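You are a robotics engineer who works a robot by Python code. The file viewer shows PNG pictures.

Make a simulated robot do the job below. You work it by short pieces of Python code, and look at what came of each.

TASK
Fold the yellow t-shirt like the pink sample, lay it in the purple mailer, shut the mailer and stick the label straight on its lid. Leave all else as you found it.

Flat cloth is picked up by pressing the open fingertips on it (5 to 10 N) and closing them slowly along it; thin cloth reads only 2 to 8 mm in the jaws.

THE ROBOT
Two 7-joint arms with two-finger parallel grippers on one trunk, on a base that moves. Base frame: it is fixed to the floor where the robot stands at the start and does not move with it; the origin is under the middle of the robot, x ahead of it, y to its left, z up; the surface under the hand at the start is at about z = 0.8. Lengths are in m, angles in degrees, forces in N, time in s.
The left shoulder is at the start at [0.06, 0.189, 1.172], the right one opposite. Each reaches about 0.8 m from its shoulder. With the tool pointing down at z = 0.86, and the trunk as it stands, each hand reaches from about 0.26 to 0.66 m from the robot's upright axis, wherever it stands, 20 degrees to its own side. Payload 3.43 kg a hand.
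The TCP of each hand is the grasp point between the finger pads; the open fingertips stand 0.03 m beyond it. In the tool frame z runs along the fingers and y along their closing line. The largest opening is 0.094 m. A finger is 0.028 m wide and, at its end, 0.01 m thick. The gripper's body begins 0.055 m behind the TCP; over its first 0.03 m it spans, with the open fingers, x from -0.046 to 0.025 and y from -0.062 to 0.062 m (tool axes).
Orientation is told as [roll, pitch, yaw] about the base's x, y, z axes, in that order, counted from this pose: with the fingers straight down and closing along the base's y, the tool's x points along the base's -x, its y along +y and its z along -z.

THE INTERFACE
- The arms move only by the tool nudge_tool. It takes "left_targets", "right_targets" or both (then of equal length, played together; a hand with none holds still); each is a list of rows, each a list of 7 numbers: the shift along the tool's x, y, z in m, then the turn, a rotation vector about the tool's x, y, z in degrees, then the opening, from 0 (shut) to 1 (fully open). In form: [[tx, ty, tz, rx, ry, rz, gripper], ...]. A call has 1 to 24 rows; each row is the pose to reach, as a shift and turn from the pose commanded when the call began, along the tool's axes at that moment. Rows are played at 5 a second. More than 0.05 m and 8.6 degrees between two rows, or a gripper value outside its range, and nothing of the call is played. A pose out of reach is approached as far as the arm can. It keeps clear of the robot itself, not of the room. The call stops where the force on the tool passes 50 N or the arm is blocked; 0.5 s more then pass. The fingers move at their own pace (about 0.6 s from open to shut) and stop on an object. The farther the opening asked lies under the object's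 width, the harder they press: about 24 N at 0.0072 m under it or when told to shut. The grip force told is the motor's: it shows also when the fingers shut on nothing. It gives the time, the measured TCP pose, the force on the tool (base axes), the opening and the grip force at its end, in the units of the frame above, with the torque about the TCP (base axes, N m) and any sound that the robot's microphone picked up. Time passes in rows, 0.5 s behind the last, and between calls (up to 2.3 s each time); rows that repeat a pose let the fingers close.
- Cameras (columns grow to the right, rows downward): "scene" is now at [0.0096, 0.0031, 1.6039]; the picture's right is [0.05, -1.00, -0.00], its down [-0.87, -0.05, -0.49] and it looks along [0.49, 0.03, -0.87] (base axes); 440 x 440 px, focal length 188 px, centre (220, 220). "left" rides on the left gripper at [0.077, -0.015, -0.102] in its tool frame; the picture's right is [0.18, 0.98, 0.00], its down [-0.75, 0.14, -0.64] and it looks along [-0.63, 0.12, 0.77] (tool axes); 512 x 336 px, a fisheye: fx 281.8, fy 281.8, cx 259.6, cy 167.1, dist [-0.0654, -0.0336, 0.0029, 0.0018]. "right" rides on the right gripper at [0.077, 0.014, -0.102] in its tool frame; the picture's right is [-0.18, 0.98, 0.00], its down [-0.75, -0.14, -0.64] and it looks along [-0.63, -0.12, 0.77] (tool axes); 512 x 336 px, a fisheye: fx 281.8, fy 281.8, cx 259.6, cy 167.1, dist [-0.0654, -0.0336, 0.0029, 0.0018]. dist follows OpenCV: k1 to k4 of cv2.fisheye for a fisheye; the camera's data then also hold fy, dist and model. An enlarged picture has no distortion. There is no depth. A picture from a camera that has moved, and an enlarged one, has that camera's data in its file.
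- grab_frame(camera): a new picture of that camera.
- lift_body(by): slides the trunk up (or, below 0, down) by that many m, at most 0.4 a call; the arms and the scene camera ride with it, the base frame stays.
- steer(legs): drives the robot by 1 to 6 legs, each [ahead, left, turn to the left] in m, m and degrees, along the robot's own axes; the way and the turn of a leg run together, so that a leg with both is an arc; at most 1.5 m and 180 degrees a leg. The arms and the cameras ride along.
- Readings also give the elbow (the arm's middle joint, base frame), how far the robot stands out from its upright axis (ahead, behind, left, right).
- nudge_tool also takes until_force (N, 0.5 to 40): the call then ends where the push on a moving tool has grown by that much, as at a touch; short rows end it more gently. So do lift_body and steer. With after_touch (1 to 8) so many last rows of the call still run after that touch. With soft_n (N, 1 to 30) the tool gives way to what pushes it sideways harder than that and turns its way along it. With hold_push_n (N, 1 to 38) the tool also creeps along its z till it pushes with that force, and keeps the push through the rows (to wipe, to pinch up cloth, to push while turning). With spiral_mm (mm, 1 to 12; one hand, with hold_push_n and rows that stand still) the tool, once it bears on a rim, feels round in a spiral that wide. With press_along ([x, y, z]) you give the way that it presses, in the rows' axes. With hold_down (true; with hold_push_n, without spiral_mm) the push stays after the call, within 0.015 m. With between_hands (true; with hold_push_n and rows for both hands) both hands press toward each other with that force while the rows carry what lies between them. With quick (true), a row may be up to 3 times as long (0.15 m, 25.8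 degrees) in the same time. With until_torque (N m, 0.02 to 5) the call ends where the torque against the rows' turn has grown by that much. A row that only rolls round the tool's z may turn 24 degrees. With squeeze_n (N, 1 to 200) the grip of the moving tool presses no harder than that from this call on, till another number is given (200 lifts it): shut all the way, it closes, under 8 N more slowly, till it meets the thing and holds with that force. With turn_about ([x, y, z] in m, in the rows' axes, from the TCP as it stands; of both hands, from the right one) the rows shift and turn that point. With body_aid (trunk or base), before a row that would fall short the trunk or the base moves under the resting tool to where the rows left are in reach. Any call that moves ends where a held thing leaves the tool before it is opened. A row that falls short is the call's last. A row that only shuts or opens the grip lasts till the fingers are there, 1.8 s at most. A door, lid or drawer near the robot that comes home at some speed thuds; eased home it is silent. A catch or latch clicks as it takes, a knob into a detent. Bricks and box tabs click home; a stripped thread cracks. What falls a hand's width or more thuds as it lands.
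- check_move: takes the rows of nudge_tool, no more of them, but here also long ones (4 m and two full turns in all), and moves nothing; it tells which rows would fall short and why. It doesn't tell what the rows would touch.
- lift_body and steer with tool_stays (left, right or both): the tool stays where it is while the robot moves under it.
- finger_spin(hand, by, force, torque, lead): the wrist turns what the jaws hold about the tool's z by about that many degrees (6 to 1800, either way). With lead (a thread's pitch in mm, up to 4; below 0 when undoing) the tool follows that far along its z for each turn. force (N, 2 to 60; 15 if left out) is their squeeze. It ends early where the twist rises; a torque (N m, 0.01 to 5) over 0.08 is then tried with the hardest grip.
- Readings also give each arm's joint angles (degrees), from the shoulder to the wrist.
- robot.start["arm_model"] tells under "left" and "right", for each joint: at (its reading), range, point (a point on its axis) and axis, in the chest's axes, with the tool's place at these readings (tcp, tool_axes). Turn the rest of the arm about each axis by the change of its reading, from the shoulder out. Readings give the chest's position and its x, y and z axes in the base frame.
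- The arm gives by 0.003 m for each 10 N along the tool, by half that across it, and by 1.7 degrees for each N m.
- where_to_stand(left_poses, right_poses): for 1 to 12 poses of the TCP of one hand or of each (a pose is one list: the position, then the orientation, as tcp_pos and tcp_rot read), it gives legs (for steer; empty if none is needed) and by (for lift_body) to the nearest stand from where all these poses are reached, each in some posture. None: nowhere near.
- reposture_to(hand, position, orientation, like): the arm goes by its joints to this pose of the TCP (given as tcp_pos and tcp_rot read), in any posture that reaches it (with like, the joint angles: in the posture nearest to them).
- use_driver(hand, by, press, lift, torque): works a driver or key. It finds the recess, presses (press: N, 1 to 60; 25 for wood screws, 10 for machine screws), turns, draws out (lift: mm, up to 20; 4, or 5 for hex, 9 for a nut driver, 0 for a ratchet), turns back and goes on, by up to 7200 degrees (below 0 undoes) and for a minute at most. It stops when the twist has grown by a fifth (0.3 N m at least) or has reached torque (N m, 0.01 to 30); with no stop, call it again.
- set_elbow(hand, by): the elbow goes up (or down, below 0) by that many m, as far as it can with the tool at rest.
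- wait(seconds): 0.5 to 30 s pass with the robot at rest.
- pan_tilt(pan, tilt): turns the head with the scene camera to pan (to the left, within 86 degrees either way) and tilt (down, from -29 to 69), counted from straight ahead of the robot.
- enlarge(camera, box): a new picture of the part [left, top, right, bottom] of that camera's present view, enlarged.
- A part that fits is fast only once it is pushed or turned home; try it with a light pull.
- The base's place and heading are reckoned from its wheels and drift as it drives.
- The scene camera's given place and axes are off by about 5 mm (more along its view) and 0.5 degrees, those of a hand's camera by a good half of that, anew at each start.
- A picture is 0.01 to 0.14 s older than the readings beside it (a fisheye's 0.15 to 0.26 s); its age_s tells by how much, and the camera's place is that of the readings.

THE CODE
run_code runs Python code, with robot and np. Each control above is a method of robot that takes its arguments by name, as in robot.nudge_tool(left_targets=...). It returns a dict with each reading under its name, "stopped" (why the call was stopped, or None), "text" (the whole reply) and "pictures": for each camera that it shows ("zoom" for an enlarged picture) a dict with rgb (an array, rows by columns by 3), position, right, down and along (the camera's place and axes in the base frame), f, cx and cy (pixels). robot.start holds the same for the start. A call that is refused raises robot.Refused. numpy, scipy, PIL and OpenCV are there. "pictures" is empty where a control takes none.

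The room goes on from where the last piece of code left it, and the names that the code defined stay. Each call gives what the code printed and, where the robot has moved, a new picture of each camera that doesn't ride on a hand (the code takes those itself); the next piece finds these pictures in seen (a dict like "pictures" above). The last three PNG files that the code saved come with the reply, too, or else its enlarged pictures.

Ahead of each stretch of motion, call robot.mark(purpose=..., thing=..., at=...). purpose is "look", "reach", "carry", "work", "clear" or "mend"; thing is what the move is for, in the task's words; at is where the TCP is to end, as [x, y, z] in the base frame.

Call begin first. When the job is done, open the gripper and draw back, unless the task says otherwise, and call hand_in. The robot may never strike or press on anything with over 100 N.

Request:
begin()

```text
The code runs in /workdir/runs/start0.
t: 0.0
left_tcp_pos: [0.323, 0.1369, 0.9387]
left_tcp_rot: [0.1, 0.4, 0.4]
left_wrist_force: [0.0, 0.0, 0.0]
left_ft_torque: [0.0, 0.0, 0.0]
left_finger_gap: 0.094
left_gripper_force: 0.1
left_joint angles: [-11.2, 8.0, 44.4, 113.6, -0.1, 14.4, 11.7]
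left_elbow: [0.226, 0.156, 1.3991]
right_tcp_pos: [0.3794, -0.2213, 0.9543]
right_tcp_rot: [-0.1, -0.3, -0.1]
right_wrist_force: [0.0, 0.0, 0.0]
right_ft_torque: [0.0, 0.0, 0.0]
right_finger_gap: 0.094
right_gripper_force: 0.0
right_joint angles: [5.8, 25.3, 18.1, 118.6, -0.3, 17.6, -5.4]
right_elbow: [0.2609, -0.2089, 1.4069]
trunk travel left (down, up): [-0.744, 0.246]
robot x, y, heading: [-0.0016, 0.0021, -0.0]
stands out: [0.43, 0.23, 0.27, 0.28]
chest position: [0.0016, -0.0002, 1.1715]
chest axes: [[1.0, 0.0, -0.0013], [0.0, 1.0, 0.0003], [0.0013, -0.0003, 1.0]]
head pan, tilt: [3.0, 60.7]
at 0 s; pictures: scene
```

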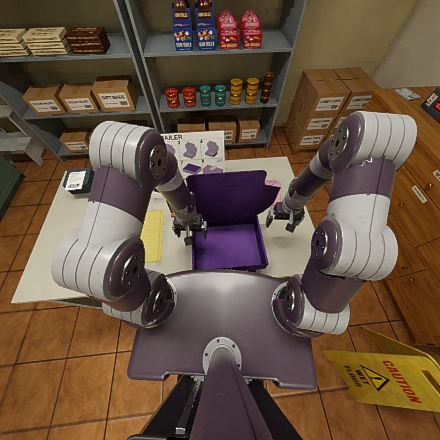

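```python
from PIL import Image
import json
print({k:(v if k not in('pictures','text') else '...') for k,v in robot.start.items()})
def save(p,name,scale=1):
    im=Image.fromarray(p['rgb'])
    if scale!=1: im=im.resize((int(im.width*scale),int(im.height*scale)),Image.LANCZOS)
    im.save(name)
P={}
for c in ['left','right']:
    r=robot.grab_frame(camera=c); P[c]=r['pictures'][c]; save(P[c],c+'.png',2)
    print({k:v for k,v in P[c].items() if k!='rgb'})
r=robot.enlarge(camera='scene',box=[40,110,340,320]); z=r['pictures']['zoom']; print(z['rgb'].shape,{k:v for k,v in z.items() if k!='rgb'}); save(z,'z.png',1)
```

```text
{'stopped': None, 'text': '...', 't': 0.0, 'left_tcp_pos': [0.323, 0.1369, 0.9387], 'left_tcp_rot': [0.1, 0.4, 0.4], 'left_wrist_force': [0.0, 0.0, 0.0], 'left_ft_torque': [0.0, 0.0, 0.0], 'left_finger_gap': 0.094, 'left_gripper_force': 0.1, 'left_joint angles': [-11.2, 8.0, 44.4, 113.6, -0.1, 14.4, 11.7], 'left_elbow': [0.226, 0.156, 1.3991], 'right_tcp_pos': [0.3794, -0.2213, 0.9543], 'right_tcp_rot': [-0.1, -0.3, -0.1], 'right_wrist_force': [0.0, 0.0, 0.0], 'right_ft_torque': [0.0, 0.0, 0.0], 'right_finger_gap': 0.094, 'right_gripper_force': 0.0, 'right_joint angles': [5.8, 25.3, 18.1, 118.6, -0.3, 17.6, -5.4], 'right_elbow': [0.2609, -0.2089, 1.4069], 'trunk travel left (down, up)': [-0.744, 0.246], 'robot x, y, heading': [-0.0016, 0.0021, -0.0], 'stands out': [0.43, 0.23, 0.27, 0.28], 'chest position': [0.0016, -0.0002, 1.1715], 'chest axes': [[1.0, 0.0, -0.0013], [0.0, 1.0, 0.0003], [0.0013, -0.0003, 1.0]], 'head pan, tilt': [3.0, 60.7], 'pictures': '...', 'arm_model': {'left': {'at': [-11.18, 7.95, 44.37, 113.64, -0.05, 14.37, 11.66], 'range': [[-129.0, 129.0], [-18.0, 155.0], [-26.0, 95.0], [2.0, 147.0], [-164.0, 164.0], [-115.0, 55.0], [-172.0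, 172.0]], 'point': [[0.0586, 0.1891, -0.0996], [0.0584, 0.1891, 0.0004], [0.0798, 0.1849, 0.1577], [0.2237, 0.1565, 0.2275], [0.2774, 0.1459, 0.152], [0.3215, 0.1372, -0.0264], [0.3212, 0.1373, -0.0964]], 'axis': [[-0.0013, 0.0003, 1.0], [0.1938, 0.981, 0.0], [0.1938, 0.981, 0.0], [0.1938, 0.981, 0.0], [-0.2394, 0.0473, 0.9698], [0.1947, 0.9809, 0.0002], [0.0041, -0.0011, 1.0]], 'slides': [False, False, False, False, False, False, False], 'tcp': [0.3206, 0.1374, -0.2313], 'tool_axes': [[-1.0, -0.0075, 0.0041], [-0.0075, 1.0, 0.0011], [-0.0041, 0.0011, -1.0]]}, 'right': {'at': [5.76, 25.29, 18.1, 118.63, -0.25, 17.64, -5.41], 'range': [[-129.0, 129.0], [-18.0, 155.0], [-26.0, 95.0], [2.0, 147.0], [-164.0, 164.0], [-115.0, 55.0], [-172.0, 172.0]], 'point': [[0.0586, -0.1885, -0.0995], [0.0584, -0.1885, 0.0005], [0.1257, -0.1953, 0.1442], [0.2592, -0.2087, 0.2359], [0.3187, -0.2147, 0.1644], [0.3754, -0.2205, -0.0105], [0.3759, -0.2206, -0.0805]], 'axis': [[0.0013, -0.0003, -1.0], [0.1003, 0.995, -0.0001], [0.1003, 0.995, -0.0001], [0.1003, 0.995, -0.0001], [0.3084, -0.0312, -0.9507], [0.0961, 0.9954, -0.0015], [0.0071, -0.0022, -1.0]], 'slides': [False, False, False, False, False, False, False], 'tcp': [0.3768, -0.2209, -0.2155], 'tool_axes': [[-1.0, 0.0019, -0.0071], [0.0019, 1.0, -0.0022], [0.0071, -0.0022, -1.0]]}}}
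{'position': array([0.2466, 0.1212, 1.0411]), 'right': array([-0.1913,  0.9815,  0.0023]), 'down': array([0.7575, 0.1462, 0.6363]), 'along': array([ 0.6242,  0.1234, -0.7715]), 'f': 281.8, 'cx': 259.6, 'cy': 167.1, 'fy': 281.8, 'dist': array([-0.0654, -0.0336,  0.0029,  0.0018]), 'model': 'fisheye', 'age_s': 0.218}
{'position': array([ 0.3022, -0.2076,  1.0562]), 'right': array([ 0.1859,  0.9826, -0.0016]), 'down': array([ 0.7511, -0.1411,  0.6449]), 'along': array([ 0.6335, -0.1211, -0.7642]), 'f': 281.8, 'cx': 259.6, 'cy': 167.1, 'fy': 281.8, 'dist': array([-0.0654, -0.0336,  0.0029,  0.0018]), 'model': 'fisheye', 'age_s': 0.254}
(440, 440, 3) {'position': array([0.0096, 0.0031, 1.6039]), 'right': array([ 5.320e-02, -9.986e-01, -3.000e-04]), 'down': array([-0.8718, -0.0462, -0.4877]), 'along': array([ 0.487 ,  0.0262, -0.873 ]), 'f': 275.7, 'cx': 264.0, 'cy': 227.3, 'age_s': 0.109}
at 0 s; pictures: left.png, right.png, z.png
```

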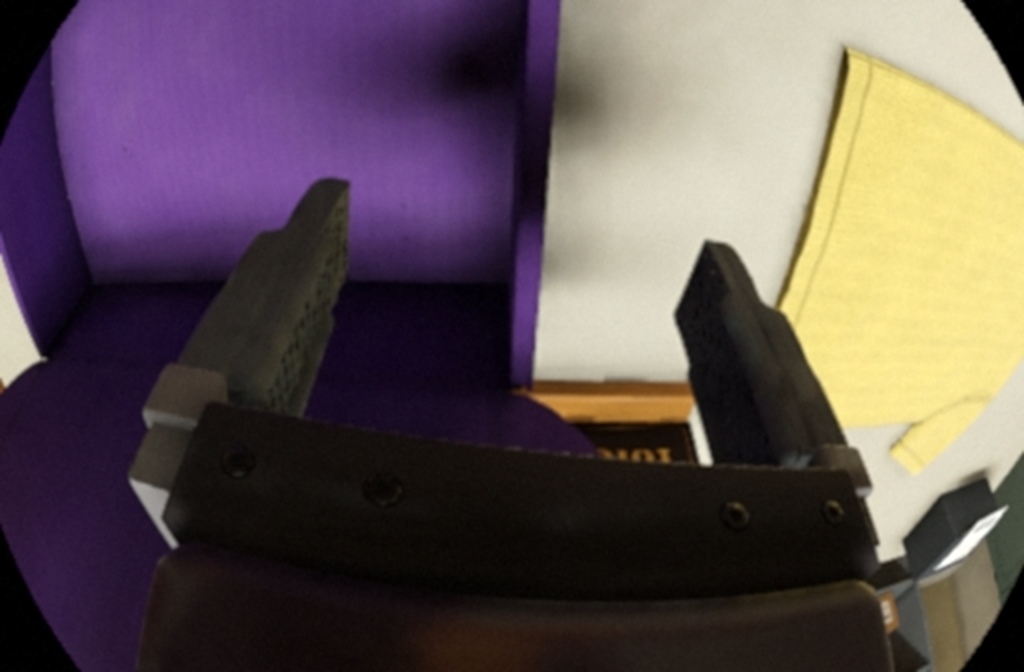

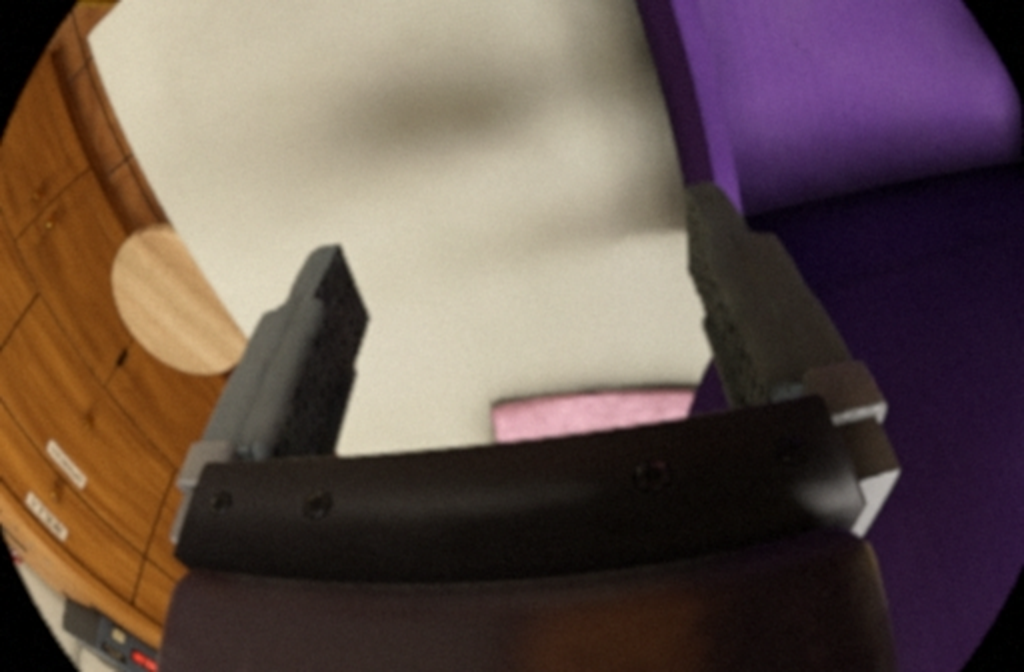

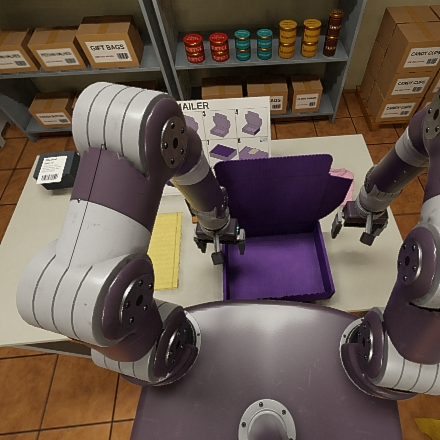

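```python
def zoom(cam,box,name,scale=2):
    r=robot.enlarge(camera=cam,box=box); z=r['pictures']['zoom']; save(z,name,scale); return z
z1=zoom('scene',[155,115,235,195],'z1.png')
z2=zoom('scene',[175,160,295,280],'z2.png')
z3=zoom('scene',[45,150,115,220],'z3.png')
```

```text
at 0 s; pictures: z1.png, z2.png, z3.png
```

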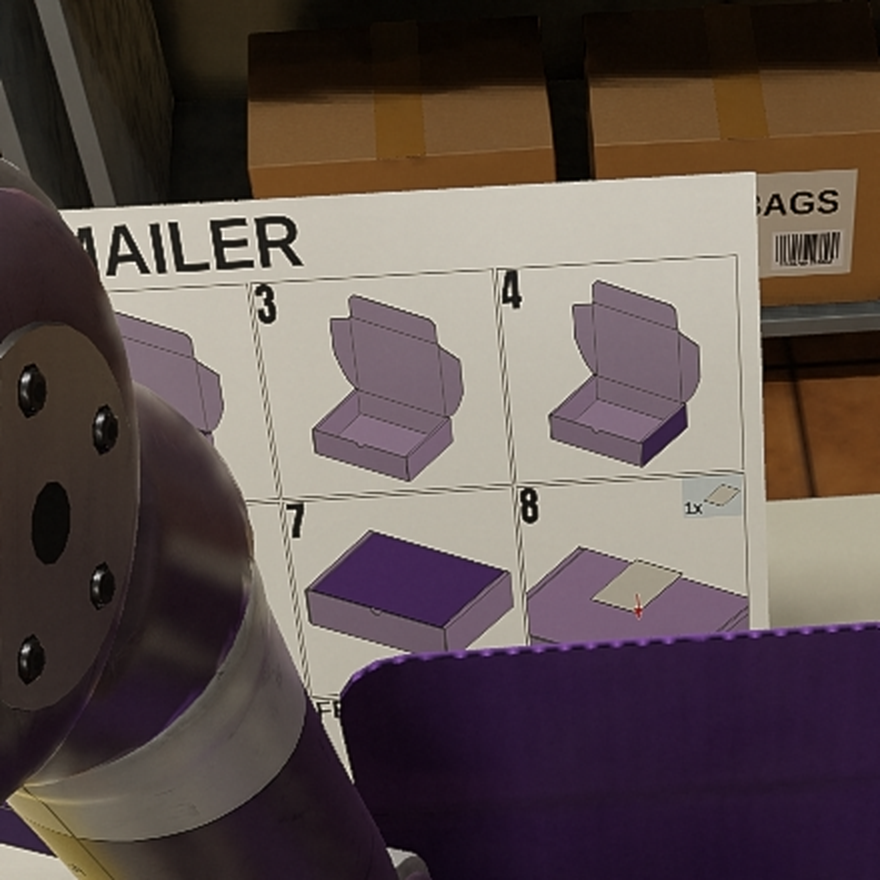

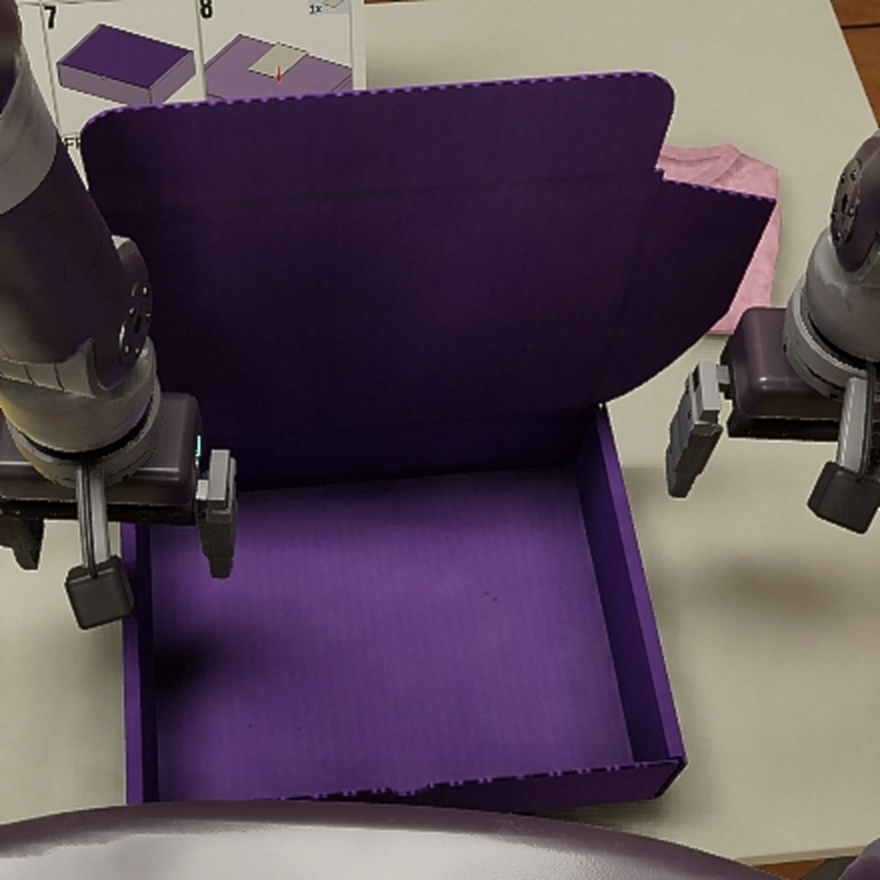

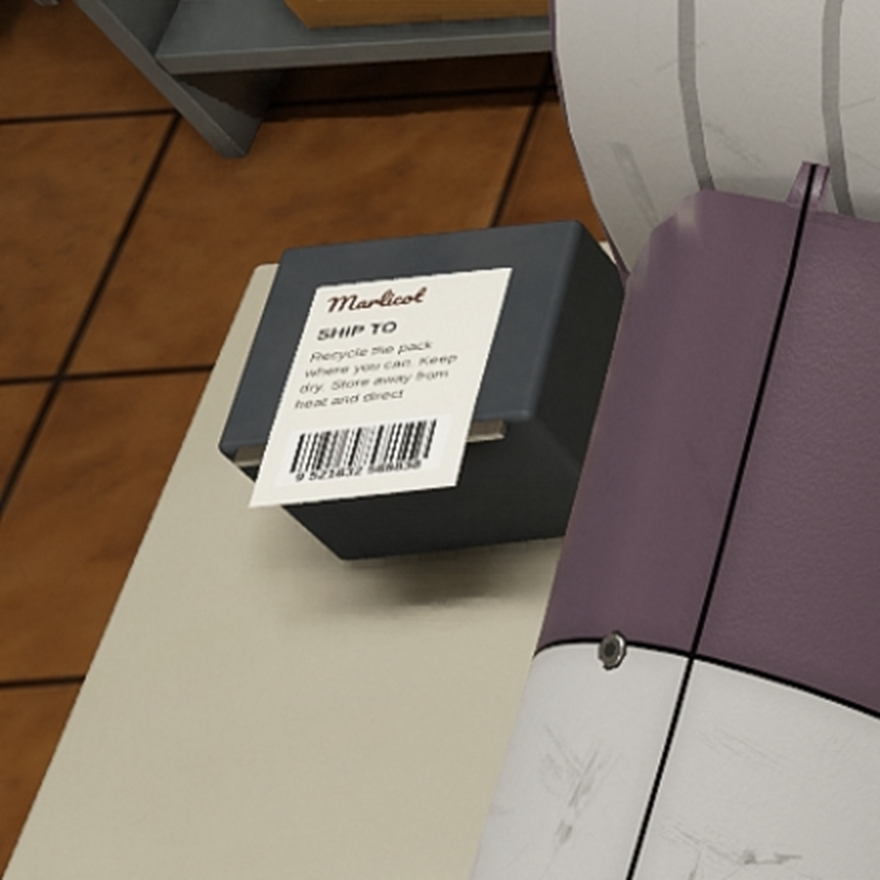

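```python
import cv2
from scipy.spatial.transform import Rotation as Rot, Slerp
np.set_printoptions(precision=4,suppress=True,linewidth=150)
def ray(p,u,v):
    if p.get('model')=='fisheye':
        K=np.array([[p['f'],0,p['cx']],[0,p['fy'],p['cy']],[0,0,1.]])
        xd=(u-p['cx'])/p['f']; yd=(v-p['cy'])/p['fy']; td=np.hypot(xd,yd); k=p['dist']; t=td
        for _ in range(30):
            f=t*(1+k[0]*t**2+k[1]*t**4+k[2]*t**6+k[3]*t**8)-td
            df=1+3*k[0]*t**2+5*k[1]*t**4+7*k[2]*t**6+9*k[3]*t**8
            t-=f/df
        s=np.sin(t)/max(td,1e-9); d=np.array(p['right'])*xd*s+np.array(p['down'])*yd*s+np.array(p['along'])*np.cos(t)
    else:
        d=np.array(p['right'])*(u-p['cx'])/p['f']+np.array(p['down'])*(v-p['cy'])/p['f']+np.array(p['along'])
    return np.array(p['position']),d/np.linalg.norm(d)
def onz(p,u,v,z=0.8,s=1):
    o,d=ray(p,u/s,v/s); return o+d*(z-o[2])/d[2]
def proj(p,X):
    X=np.atleast_2d(X)-np.array(p['position']); x=X@np.array(p['right']); y=X@np.array(p['down']); z=X@np.array(p['along'])
    if p.get('model')=='fisheye':
        r=np.hypot(x,y); t=np.arctan2(r,z); k=p['dist']; td=t*(1+k[0]*t**2+k[1]*t**4+k[2]*t**6+k[3]*t**8)
        return np.stack([p['cx']+p['f']*td*x/np.maximum(r,1e-9),p['cy']+p['fy']*td*y/np.maximum(r,1e-9)],1)
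    return np.stack([p['cx']+p['f']*x/z,p['cy']+p['f']*y/z],1)
def tri(*obs):
    A=np.zeros((3,3));b=np.zeros(3);L=[]
    for (p,u,v,s) in obs:
        o,d=ray(p,u/s,v/s); M=np.eye(3)-np.outer(d,d); A+=M; b+=M@o; L.append((o,M))
    X=np.linalg.solve(A,b); return X,[round(float(np.linalg.norm(M@(X-o))),4) for o,M in L]
def topview(p,x0,x1,y0,y1,z,res=0.001,grid=0.05,name=None):
    xs=np.arange(x1,x0,-res); ys=np.arange(y1,y0,-res)
    Y,X=np.meshgrid(ys,xs); pts=np.stack([X.ravel(),Y.ravel(),np.full(X.size,z)],1)
    uv=proj(p,pts).astype(np.float32).reshape(X.shape+(2,))
    im=cv2.remap(np.ascontiguousarray(p['rgb']),uv[...,0],uv[...,1],cv2.INTER_CUBIC)
    if grid:
        ov=im.copy()
        for x in np.arange(np.ceil(x0/grid)*grid,x1,grid):
            r=int(round((x1-x)/res)); cv2.line(ov,(0,r),(im.shape[1],r),(0,255,255),1)
        for y in np.arange(np.ceil(y0/grid)*grid,y1,grid):
            c=int(round((y1-y)/res)); cv2.line(ov,(c,0),(c,im.shape[0]),(0,255,255),1)
        im=cv2.addWeighted(im,0.75,ov,0.25,0)
        for x in np.arange(np.ceil(x0/grid)*grid,x1,grid):
            cv2.putText(im,'%.2f'%x,(2,int(round((x1-x)/res))-2),0,0.4,(255,0,0),1)
        for y in np.arange(np.ceil(y0/grid)*grid,y1,grid):
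            cv2.putText(im,'%.2f'%y,(int(round((y1-y)/res))+2,12),0,0.4,(255,0,0),1)
    if name: Image.fromarray(im).save(name)
    return im
S0=robot.start['pictures']['scene']
for n,uv in dict(tFL=(11,302),tBR=(287,156),tBL=(65,171)).items(): print(n,onz(S0,*uv))
for n,uv in dict(boxFRbot=(660,797),boxFRtop=(686,760),inBR=(577,465),pinkFR=(735,335),pinkR=(778,170)).items(): print(n,onz(z2,*uv,s=2))
print(onz(P['left'],848,47,s=2), onz(P['left'],510,283,s=2),onz(P['left'],92,285,s=2))
print(onz(P['right'],492,405,s=2),onz(P['right'],745,215,s=2))
print(tri((z2,577,465,2),(P['left'],92,285,2),(P['right'],745,215,2)))
z4=zoom('scene',[130,190,200,270],'z4.png')
topview(P['left'],0.1,0.7,-0.2,0.8,0.8,name='tl.png');
```

```text
tFL [0.0449 0.8298 0.8   ]
tBR [ 0.9223 -0.3538  0.8   ]
tBL [0.7323 0.932  0.8   ]
boxFRbot [ 0.23   -0.1777  0.8   ]
boxFRtop [ 0.2528 -0.1945  0.8   ]
inBR [ 0.4478 -0.1369  0.8   ]
pinkFR [ 0.5568 -0.2504  0.8   ]
pinkR [ 0.7075 -0.296   0.8   ]
[0.2332 0.2824 0.8   ] [0.4089 0.1485 0.8   ] [ 0.4543 -0.1382  0.8   ]
[ 0.5723 -0.2777  0.8   ] [ 0.4539 -0.1117  0.8   ]
(array([ 0.4398, -0.1249,  0.8187]), [0.009, 0.0047, 0.006])
at 0 s; pictures: z4.png, tl.png
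```

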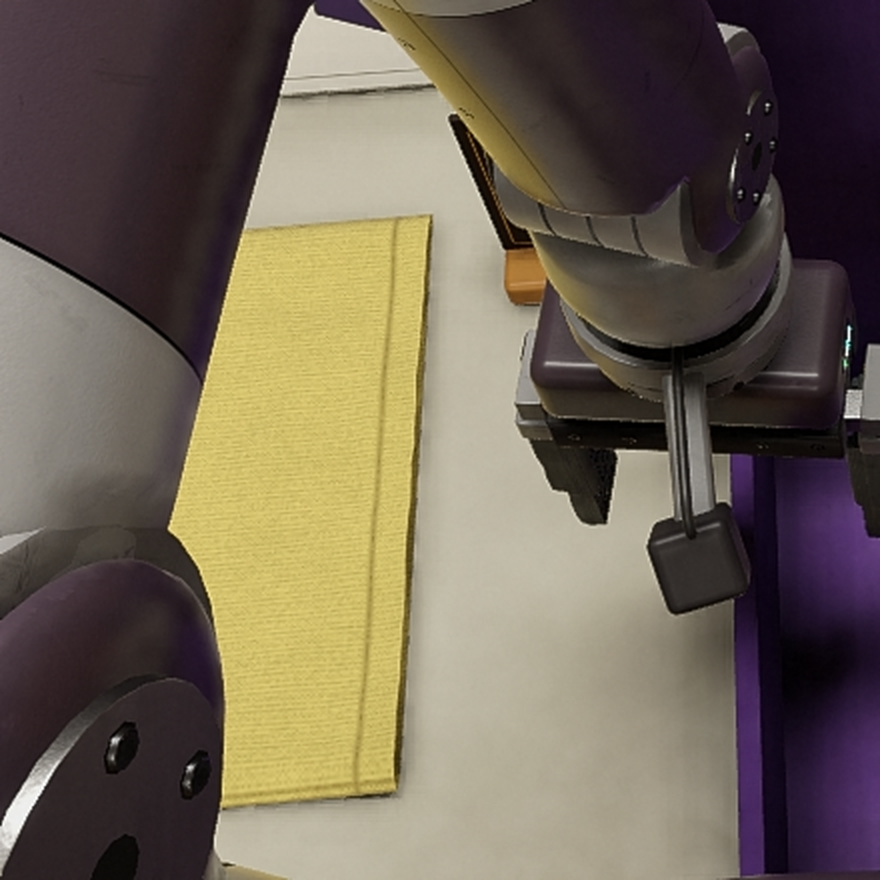

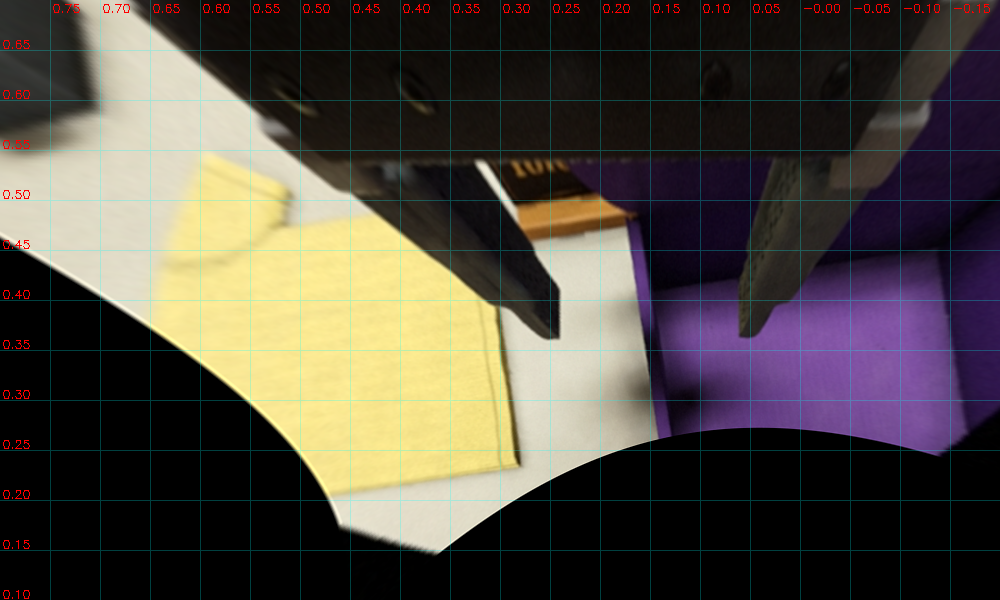

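```python
for zz in (0.86,0.87):
    print(zz,'FR',onz(z2,686,760,zz,2),'hingeR',onz(z2,603,403,zz,2),'Lwall',onz(z2,127,800,zz,2),onz(z2,121,525,zz,2),'notch',onz(z2,415,790,zz,2))
for zz in (1.0,1.03,1.06,1.09,1.12):
    print(zz,'lidTR',onz(z2,658,178,zz,2),'flaptip',onz(z2,775,200,zz,2),'tuckR',onz(z2,660,72,zz,2),'tuckL',onz(z2,95,112,zz,2))
for uv in [(432,213),(397,795),(225,808),(245,230),(507,303),(505,250)]: print(uv,onz(z4,*uv,0.8,2))
print(onz(z3,343,558,0.8,2),onz(z3,560,538,0.8,2))

R0=np.diag([-1.,1,-1])
def RM(rpy): return Rot.from_euler('xyz',rpy,degrees=True).as_matrix()@R0
def RPY(R): return Rot.from_matrix(R@R0.T).as_euler('xyz',degrees=True)
ST=dict(robot.start)
def upd(r):
    for k,v in r.items():
        if k not in('pictures',): ST[k]=v
    return r
def pose(h): return np.array(ST[h+'_tcp_pos'],float),RM(ST[h+'_tcp_rot'])
def row(h,p,R,g,base=None):
    p0,Rb=base if base is not None else pose(h)
    return [*(Rb.T@(np.array(p)-p0)),*Rot.from_matrix(Rb.T@R).as_rotvec(degrees=True),float(g)]
def show(r=None,hands=('left','right')):
    r=r or ST
    print('t',r.get('t'),'stopped:',r.get('stopped'))
    for h in hands:
        if h+'_tcp_pos' in r: print(' ',h,r[h+'_tcp_pos'],r[h+'_tcp_rot'],'F',r.get(h+'_wrist_force'),'gap',r.get(h+'_finger_gap'),'gf',r.get(h+'_gripper_force'),'q',r.get(h+'_joint angles'))
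for tp,rp in [((0.52,-0.34,1.03),(0,-15,10)),((0.55,-0.33,1.0),(0,-10,15)),((0.5,-0.35,1.03),(0,-20,20))]:
    print(robot.check_move(right_targets=[row('right',tp,RM(rp),1)])['text'])
```

```text
0.86 FR [ 0.2346 -0.1797  0.86  ] hingeR [ 0.4602 -0.1442  0.86  ] Lwall [0.1966 0.123  0.86  ] [0.3599 0.1471 0.86  ] notch [ 0.2103 -0.032   0.86  ]
0.87 FR [ 0.2316 -0.1773  0.87  ] hingeR [ 0.4542 -0.1422  0.87  ] Lwall [0.1941 0.1214 0.87  ] [0.3552 0.1451 0.87  ] notch [ 0.2076 -0.0316  0.87  ]
1.0 lidTR [ 0.5245 -0.1537  1.    ] flaptip [ 0.5122 -0.2176  1.    ] tuckR [ 0.605  -0.1599  1.    ] tuckL [0.5564 0.1686 1.    ]
1.03 lidTR [ 0.4989 -0.1459  1.03  ] flaptip [ 0.4872 -0.2067  1.03  ] tuckR [ 0.5754 -0.1518  1.03  ] tuckL [0.5292 0.1604 1.03  ]
1.06 lidTR [ 0.4733 -0.1381  1.06  ] flaptip [ 0.4622 -0.1957  1.06  ] tuckR [ 0.5459 -0.1437  1.06  ] tuckL [0.5021 0.1521 1.06  ]
1.09 lidTR [ 0.4477 -0.1303  1.09  ] flaptip [ 0.4373 -0.1847  1.09  ] tuckR [ 0.5163 -0.1356  1.09  ] tuckL [0.4749 0.1439 1.09  ]
1.12 lidTR [ 0.4222 -0.1225  1.12  ] flaptip [ 0.4123 -0.1738  1.12  ] tuckR [ 0.4867 -0.1275  1.12  ] tuckL [0.4478 0.1357 1.12  ]
(432, 213) [0.5047 0.312  0.8   ]
(397, 795) [0.234  0.2721 0.8   ]
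(225, 808) [0.2252 0.3387 0.8   ]
(245, 230) [0.491  0.3957 0.8   ]
(507, 303) [0.4591 0.269  0.8   ]
(505, 250) [0.4867 0.2749 0.8   ]
[0.5719 0.8178 0.8   ] [0.5871 0.7305 0.8   ]
every row is in reach
every row is in reach
every row is in reach
at 0 s; pictures: scene
```

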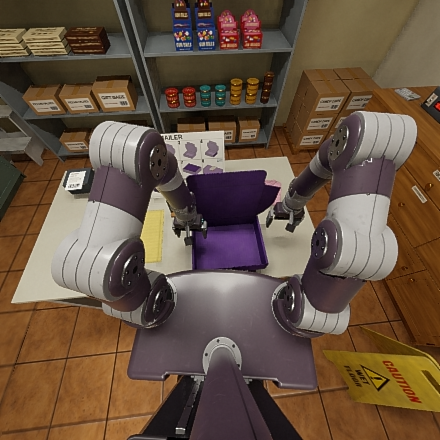

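```python
from scipy.interpolate import PchipInterpolator, CubicSpline
GR={'left':1.0,'right':1.0}
def mkpath(h,wps,base=None,lin=False):
    p0,Rb=base if base is not None else pose(h)
    ps=[p0];Rs=[Rb];gs=[GR[h]]
    for w in wps:
        ps.append(np.array(w[0],float)); Rs.append(Rs[-1] if w[1] is None else (RM(w[1]) if np.ndim(w[1])==1 else w[1])); gs.append(gs[-1] if len(w)<3 or w[2] is None else w[2])
    d=[0]
    for i in range(1,len(ps)):
        a=np.degrees(Rot.from_matrix(Rs[i-1].T@Rs[i]).magnitude())
        d.append(d[-1]+max(np.linalg.norm(ps[i]-ps[i-1]),a*0.05/8.6,1e-4))
    d=np.array(d); s=d/d[-1]
    fp=(lambda t:np.array([np.interp(t,s,np.array(ps)[:,k]) for k in range(3)])) if (lin or len(ps)==2) else PchipInterpolator(s,np.array(ps))
    sl=Slerp(s,Rot.from_matrix(np.array(Rs)))
    return (lambda t:(np.array(fp(t)),sl(float(np.clip(t,0,1))).as_matrix(),float(np.interp(t,s,gs)))),d[-1],(p0,Rb)
def ease(n):
    if n<=2: return np.arange(1,n+1)/n
    w=np.ones(n); k=min(3,n//3)
    for i in range(k): w[i]=w[-1-i]=(i+1)/(k+1)
    return np.cumsum(w)/w.sum()
def plan(left=None,right=None,step=0.04,lin=False,bases={},nmin=1,eas=True):
    H={h:mkpath(h,w,bases.get(h),lin) for h,w in (('left',left),('right',right)) if w}
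    for n in range(nmin,200):
        ts=ease(n) if eas else np.arange(1,n+1)/n; ok=True; out={}
        for h,(f,L,b) in H.items():
            seq=[f(0)]+[f(t) for t in ts]
            for a,c in zip(seq[:-1],seq[1:]):
                if np.linalg.norm(a[0]-c[0])>step or np.degrees(Rot.from_matrix(a[1].T@c[1]).magnitude())>8.2*min(1,max(step/0.04,0.4)): ok=False
            out[h]=seq[1:]
        if ok: return out,{h:H[h][2] for h in H}
CMD={}
def play(seq,bases,check=False,quiet=False,**kw):
    n=len(next(iter(seq.values()))); r=None
    nch=int(np.ceil(n/24)); cuts=[round(i*n/nch) for i in range(nch+1)]
    for a,b in zip(cuts[:-1],cuts[1:]):
        args={h+'_targets':[row(h,p,R,g,bases[h]) for p,R,g in seq[h][a:b]] for h in seq}
        if check:
            args={h+'_targets':[row(h,p,R,g,bases[h]) for p,R,g in seq[h][a:b]] for h in seq}
            print('check',n,'rows:',robot.check_move(**args)['text']); continue
        r=upd(robot.nudge_tool(**args,**kw))
        for h in seq: GR[h]=seq[h][b-1][2]; CMD[h]=seq[h][b-1][:2]
        if r['stopped']: break
        bases={h:seq[h][b-1][:2] for h in seq}
    if r is not None and not quiet:
        show(r,tuple(seq))
        ex=[l for l in r['text'].split('\n') if not any(l.startswith(k) for k in ('t:','left_','right_','trunk travel','robot x','stands out','chest','head pan'))]
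        if ex: print('  txt:',ex)
    return r
def go(left=None,right=None,step=0.04,lin=False,check=False,bases={},hold=0,nmin=1,eas=True,**kw):
    seq,b=plan(left,right,step,lin,bases,nmin,eas)
    for h in seq: seq[h]+= [seq[h][-1]]*hold
    return play(seq,b,check,**kw)
def grab(c,name=None,s=2):
    p=robot.grab_frame(camera=c)['pictures'][c]
    if name: save(p,name,s)
    return p
tgt=[((0.44,-0.30,0.99),(0,-5,15)),((0.53,-0.32,1.03),(0,-12,38))]
go(right=tgt,check=True)
robot.mark(purpose='look',thing='pink sample',at=[0.53,-0.32,1.03])
go(right=tgt)
pr=grab('right','r.png')
```

```text
check 9 rows: every row is in reach
t 3.0 stopped: None
  right [0.5289, -0.3202, 1.0311] [0.0, -12.1, 38.1] F [-0.4, -0.3, 0.0] gap 0.094 gf 0.0 q [19.9, 38.5, 5.9, 86.9, 15.0, 43.2, -68.5]
  txt: ["right joints allow a turn about the tool's z of: [240.0, -100.0]"]
at 3 s; pictures: scene, r.png
```

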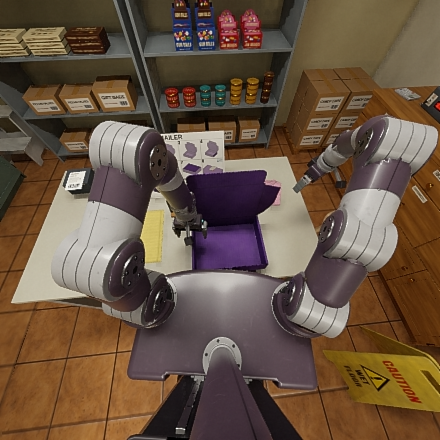

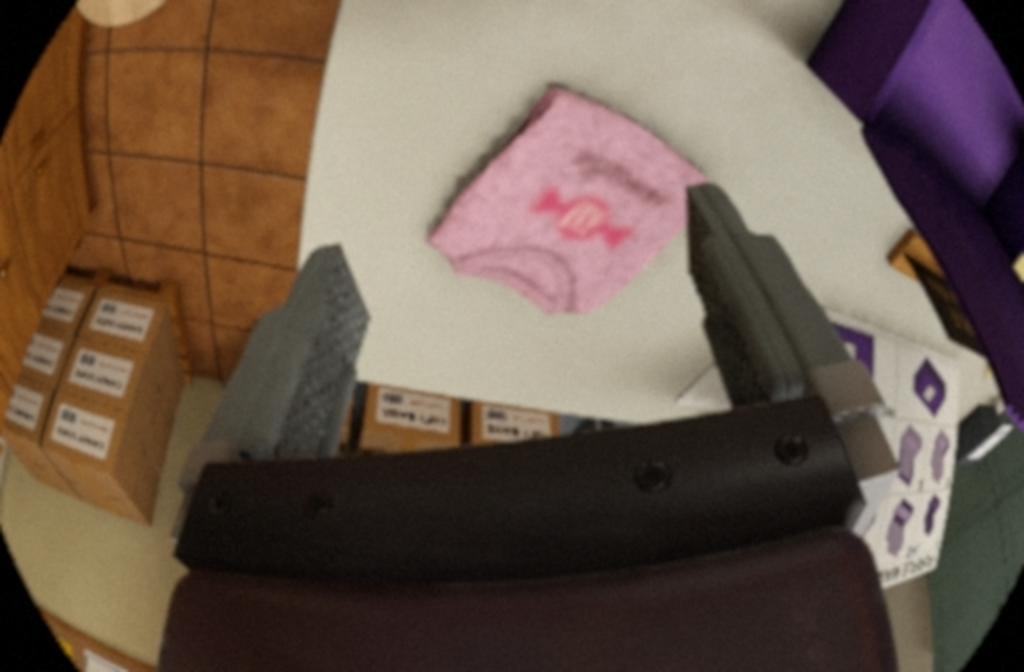

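```python
zs=zoom('right',[200,25,370,175],'zs.png',2)
print(zs['rgb'].shape,zs['f'])
topview(zs,0.5,0.8,-0.35,-0.05,0.812,res=0.0004,name='ts.png')
zc=zoom('right',[380,140,512,310],'zc.png',2)
Image.open('zc.png').rotate(180).save('zc.png')
```

```text
(512, 512, 3) 711.2
at 3 s; pictures: zs.png, ts.png, zc.png
```

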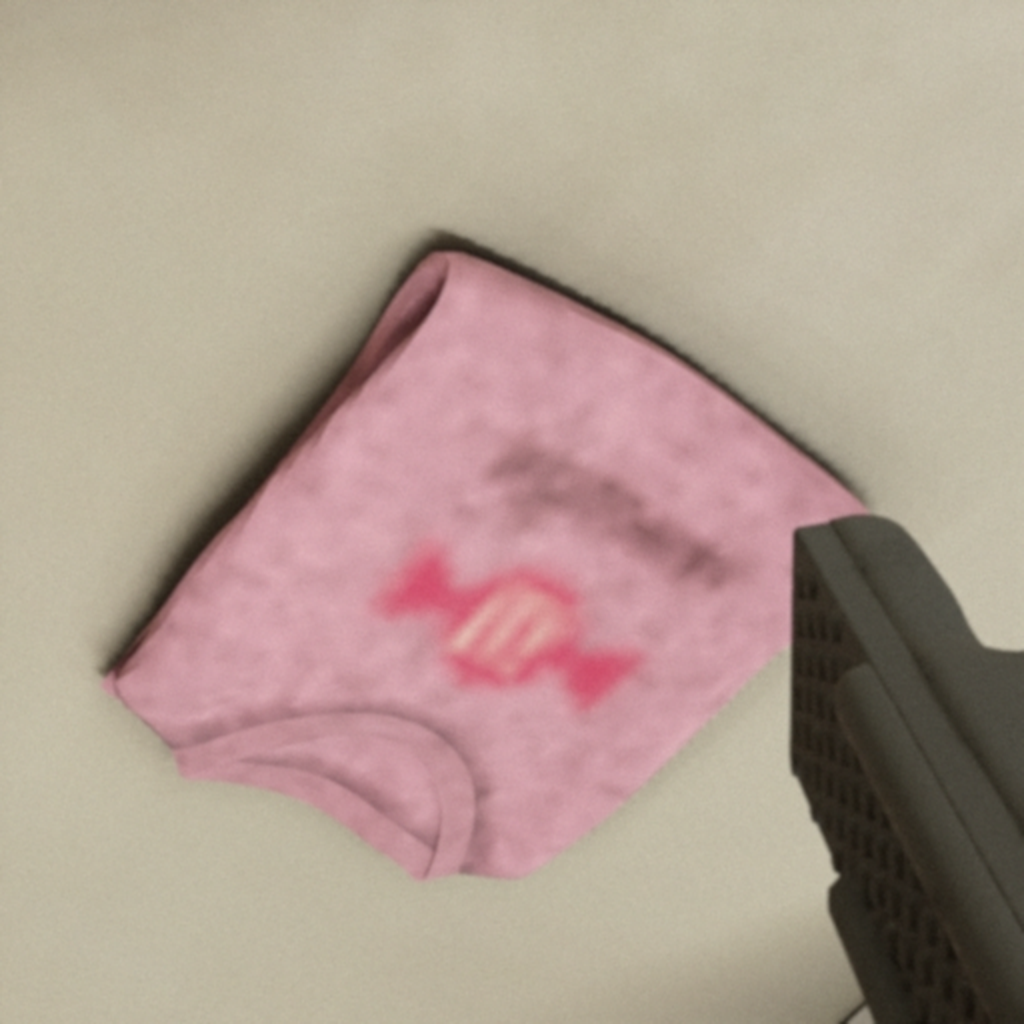

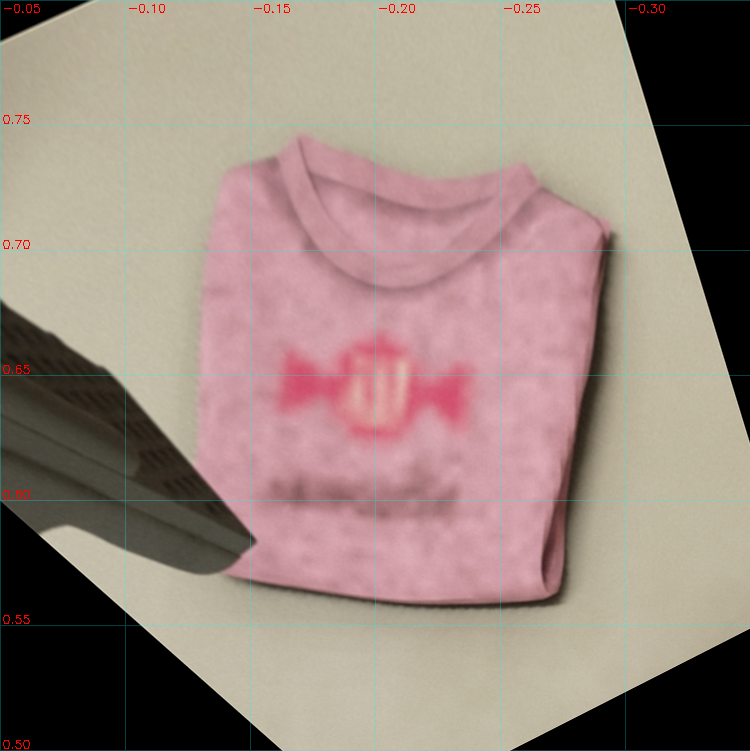

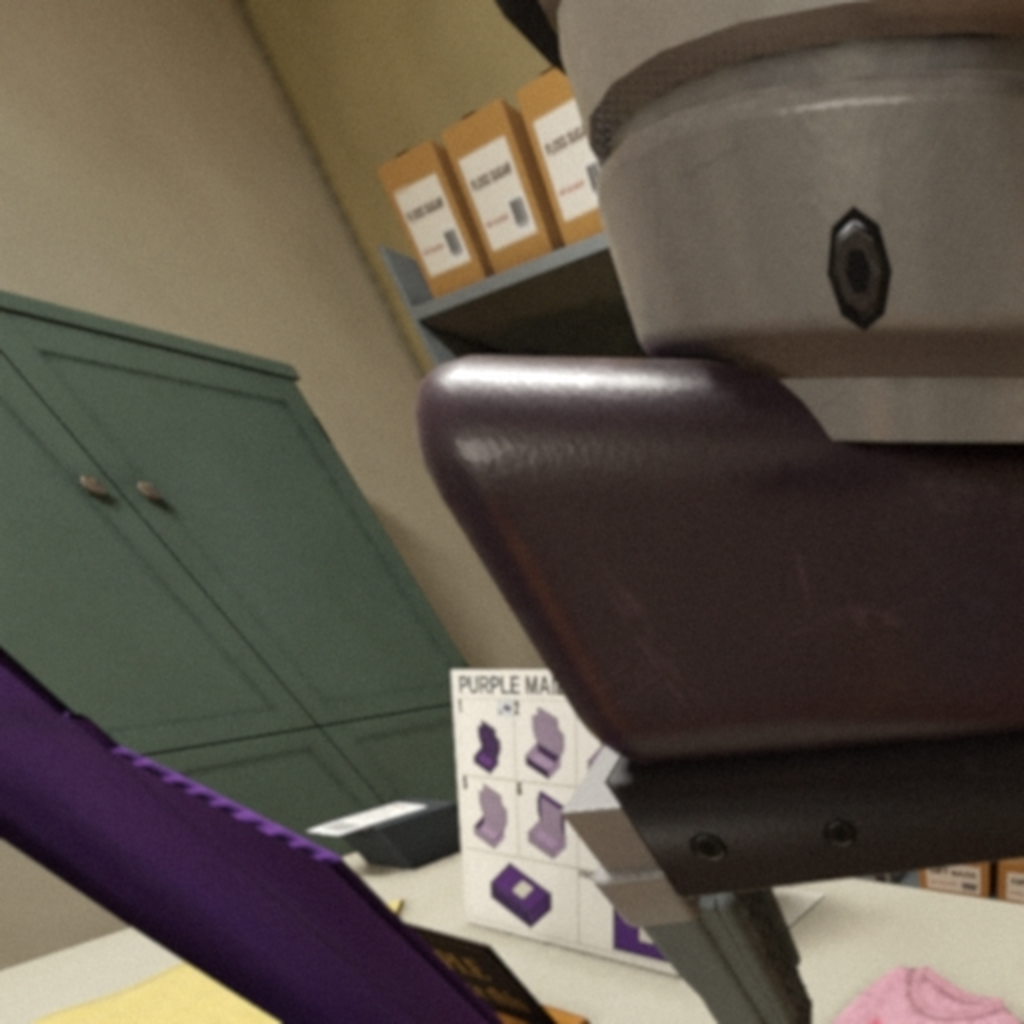

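```python
TH=np.radians(8.4); U=np.array([np.cos(TH),np.sin(TH),0]); V=np.array([-np.sin(TH),np.cos(TH),0]); Z=np.array([0,0,1.])
def W(u,v,z): return U*u+V*v+Z*z
def T(p): p=np.array(p); return np.array([p@U,p@V,p[2]])
L=[((0.295,0.19,0.96),(0,0,0)),((0.29,0.27,0.97),(0,0,0))]
Rr=[((0.41,-0.31,1.0),(0,-5,15)),((0.31,-0.27,0.97),(0,0,0))]
go(left=L,right=Rr,check=True)
def legto(u,v,head):
    x,y,h=ST['robot x, y, heading']; d=W(u,v,0)[:2]-np.array([x,y]); dh=head-h
    a=np.radians(h+dh/2); k=1 if abs(dh)<1e-3 else (np.radians(dh)/2)/np.sin(np.radians(dh)/2)
    return [float(k*(d[0]*np.cos(a)+d[1]*np.sin(a))),float(k*(-d[0]*np.sin(a)+d[1]*np.cos(a))),float(dh)]
print(legto(-0.06,0.42,8.4))
robot.mark(purpose='reach',thing='yellow t-shirt',at=W(0.25,0.15,0.97).tolist())
r=go(left=L,right=Rr)
if not r['stopped']:
    r=upd(robot.steer(legs=[legto(-0.06,0.42,8.4)])); print(r['text'])
```

```text
check 10 rows: every row is in reach
[-0.08923690536899566, 0.412635694114921, 8.4]
t 6.1 stopped: None
  left [0.2894, 0.2713, 0.9703] [-0.2, -0.1, -0.1] F [-0.1, 0.1, 0.0] gap 0.094 gf 0.0 q [20.0, -0.2, 42.4, 121.1, 0.8, 16.7, -20.9]
  right [0.31, -0.2695, 0.9699] [-0.1, 0.1, -0.1] F [0.0, 0.1, -0.3] gap 0.094 gf 0.1 q [17.8, 14.7, 22.8, 128.9, -0.6, 13.7, -17.1]
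  txt: ["left joints allow a turn about the tool's z of: [150.0, -190.0]", "right joints allow a turn about the tool's z of: [190.0, -150.0]"]
t: 8.8
left_tcp_pos: [0.1241, 0.7173, 0.9706]
left_tcp_rot: [-0.1, 0.0, 8.5]
left_wrist_force: [0.0, -0.2, 0.1]
left_ft_torque: [0.03, 0.0, 0.01]
left_finger_gap: 0.094
left_gripper_force: 0.0
left_joint angles: [19.9, -0.4, 42.4, 121.3, 0.8, 16.7, -20.8]
left_elbow: [0.0249, 0.6659, 1.4249]
right_tcp_pos: [0.2265, 0.1865, 0.9694]
right_tcp_rot: [-0.1, 0.2, 8.6]
right_wrist_force: [0.1, -0.5, -0.7]
right_ft_torque: [0.05, 0.02, 0.0]
right_finger_gap: 0.094
right_gripper_force: 0.0
right_joint angles: [17.8, 14.7, 22.8, 128.9, -0.7, 13.7, -17.1]
right_elbow: [0.1291, 0.2039, 1.4299]
trunk travel left (down, up): [-0.744, 0.246]
robot x, y, heading: [-0.1203, 0.4079, 8.5]
stands out: [0.36, 0.23, 0.33, 0.33]
chest position: [-0.1196, 0.4061, 1.1715]
chest axes: [[0.9887, 0.1502, -0.0012], [-0.1502, 0.9887, 0.0014], [0.0014, -0.0012, 1.0]]
head pan, tilt: [3.0, 60.7]
at 9 s; pictures: scene
```

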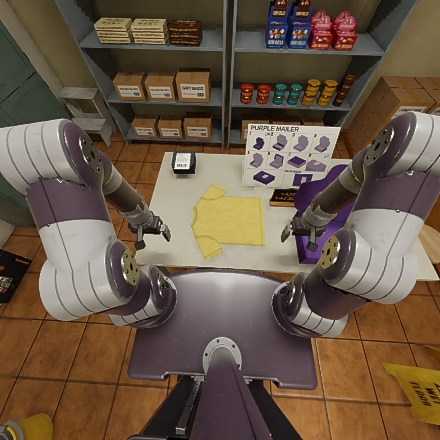

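```python
def topT(p,u0,u1,v0,v1,z,res=0.0005,grid=0.05,name=None):
    q=dict(p)
    for k in ('position','right','down','along'): q[k]=T(p[k])
    return topview(q,u0,u1,v0,v1,z,res,grid,name)
S1=seen['scene']
zsh=zoom('scene',[180,175,275,270],'zsh.png')
zcard=zoom('scene',[238,115,342,219],'zcard.png')
topT(zsh,0.15,0.68,0.18,0.68,0.803,name='tsh.png');
```

```text
at 9 s; pictures: zsh.png, zcard.png, tsh.png
```

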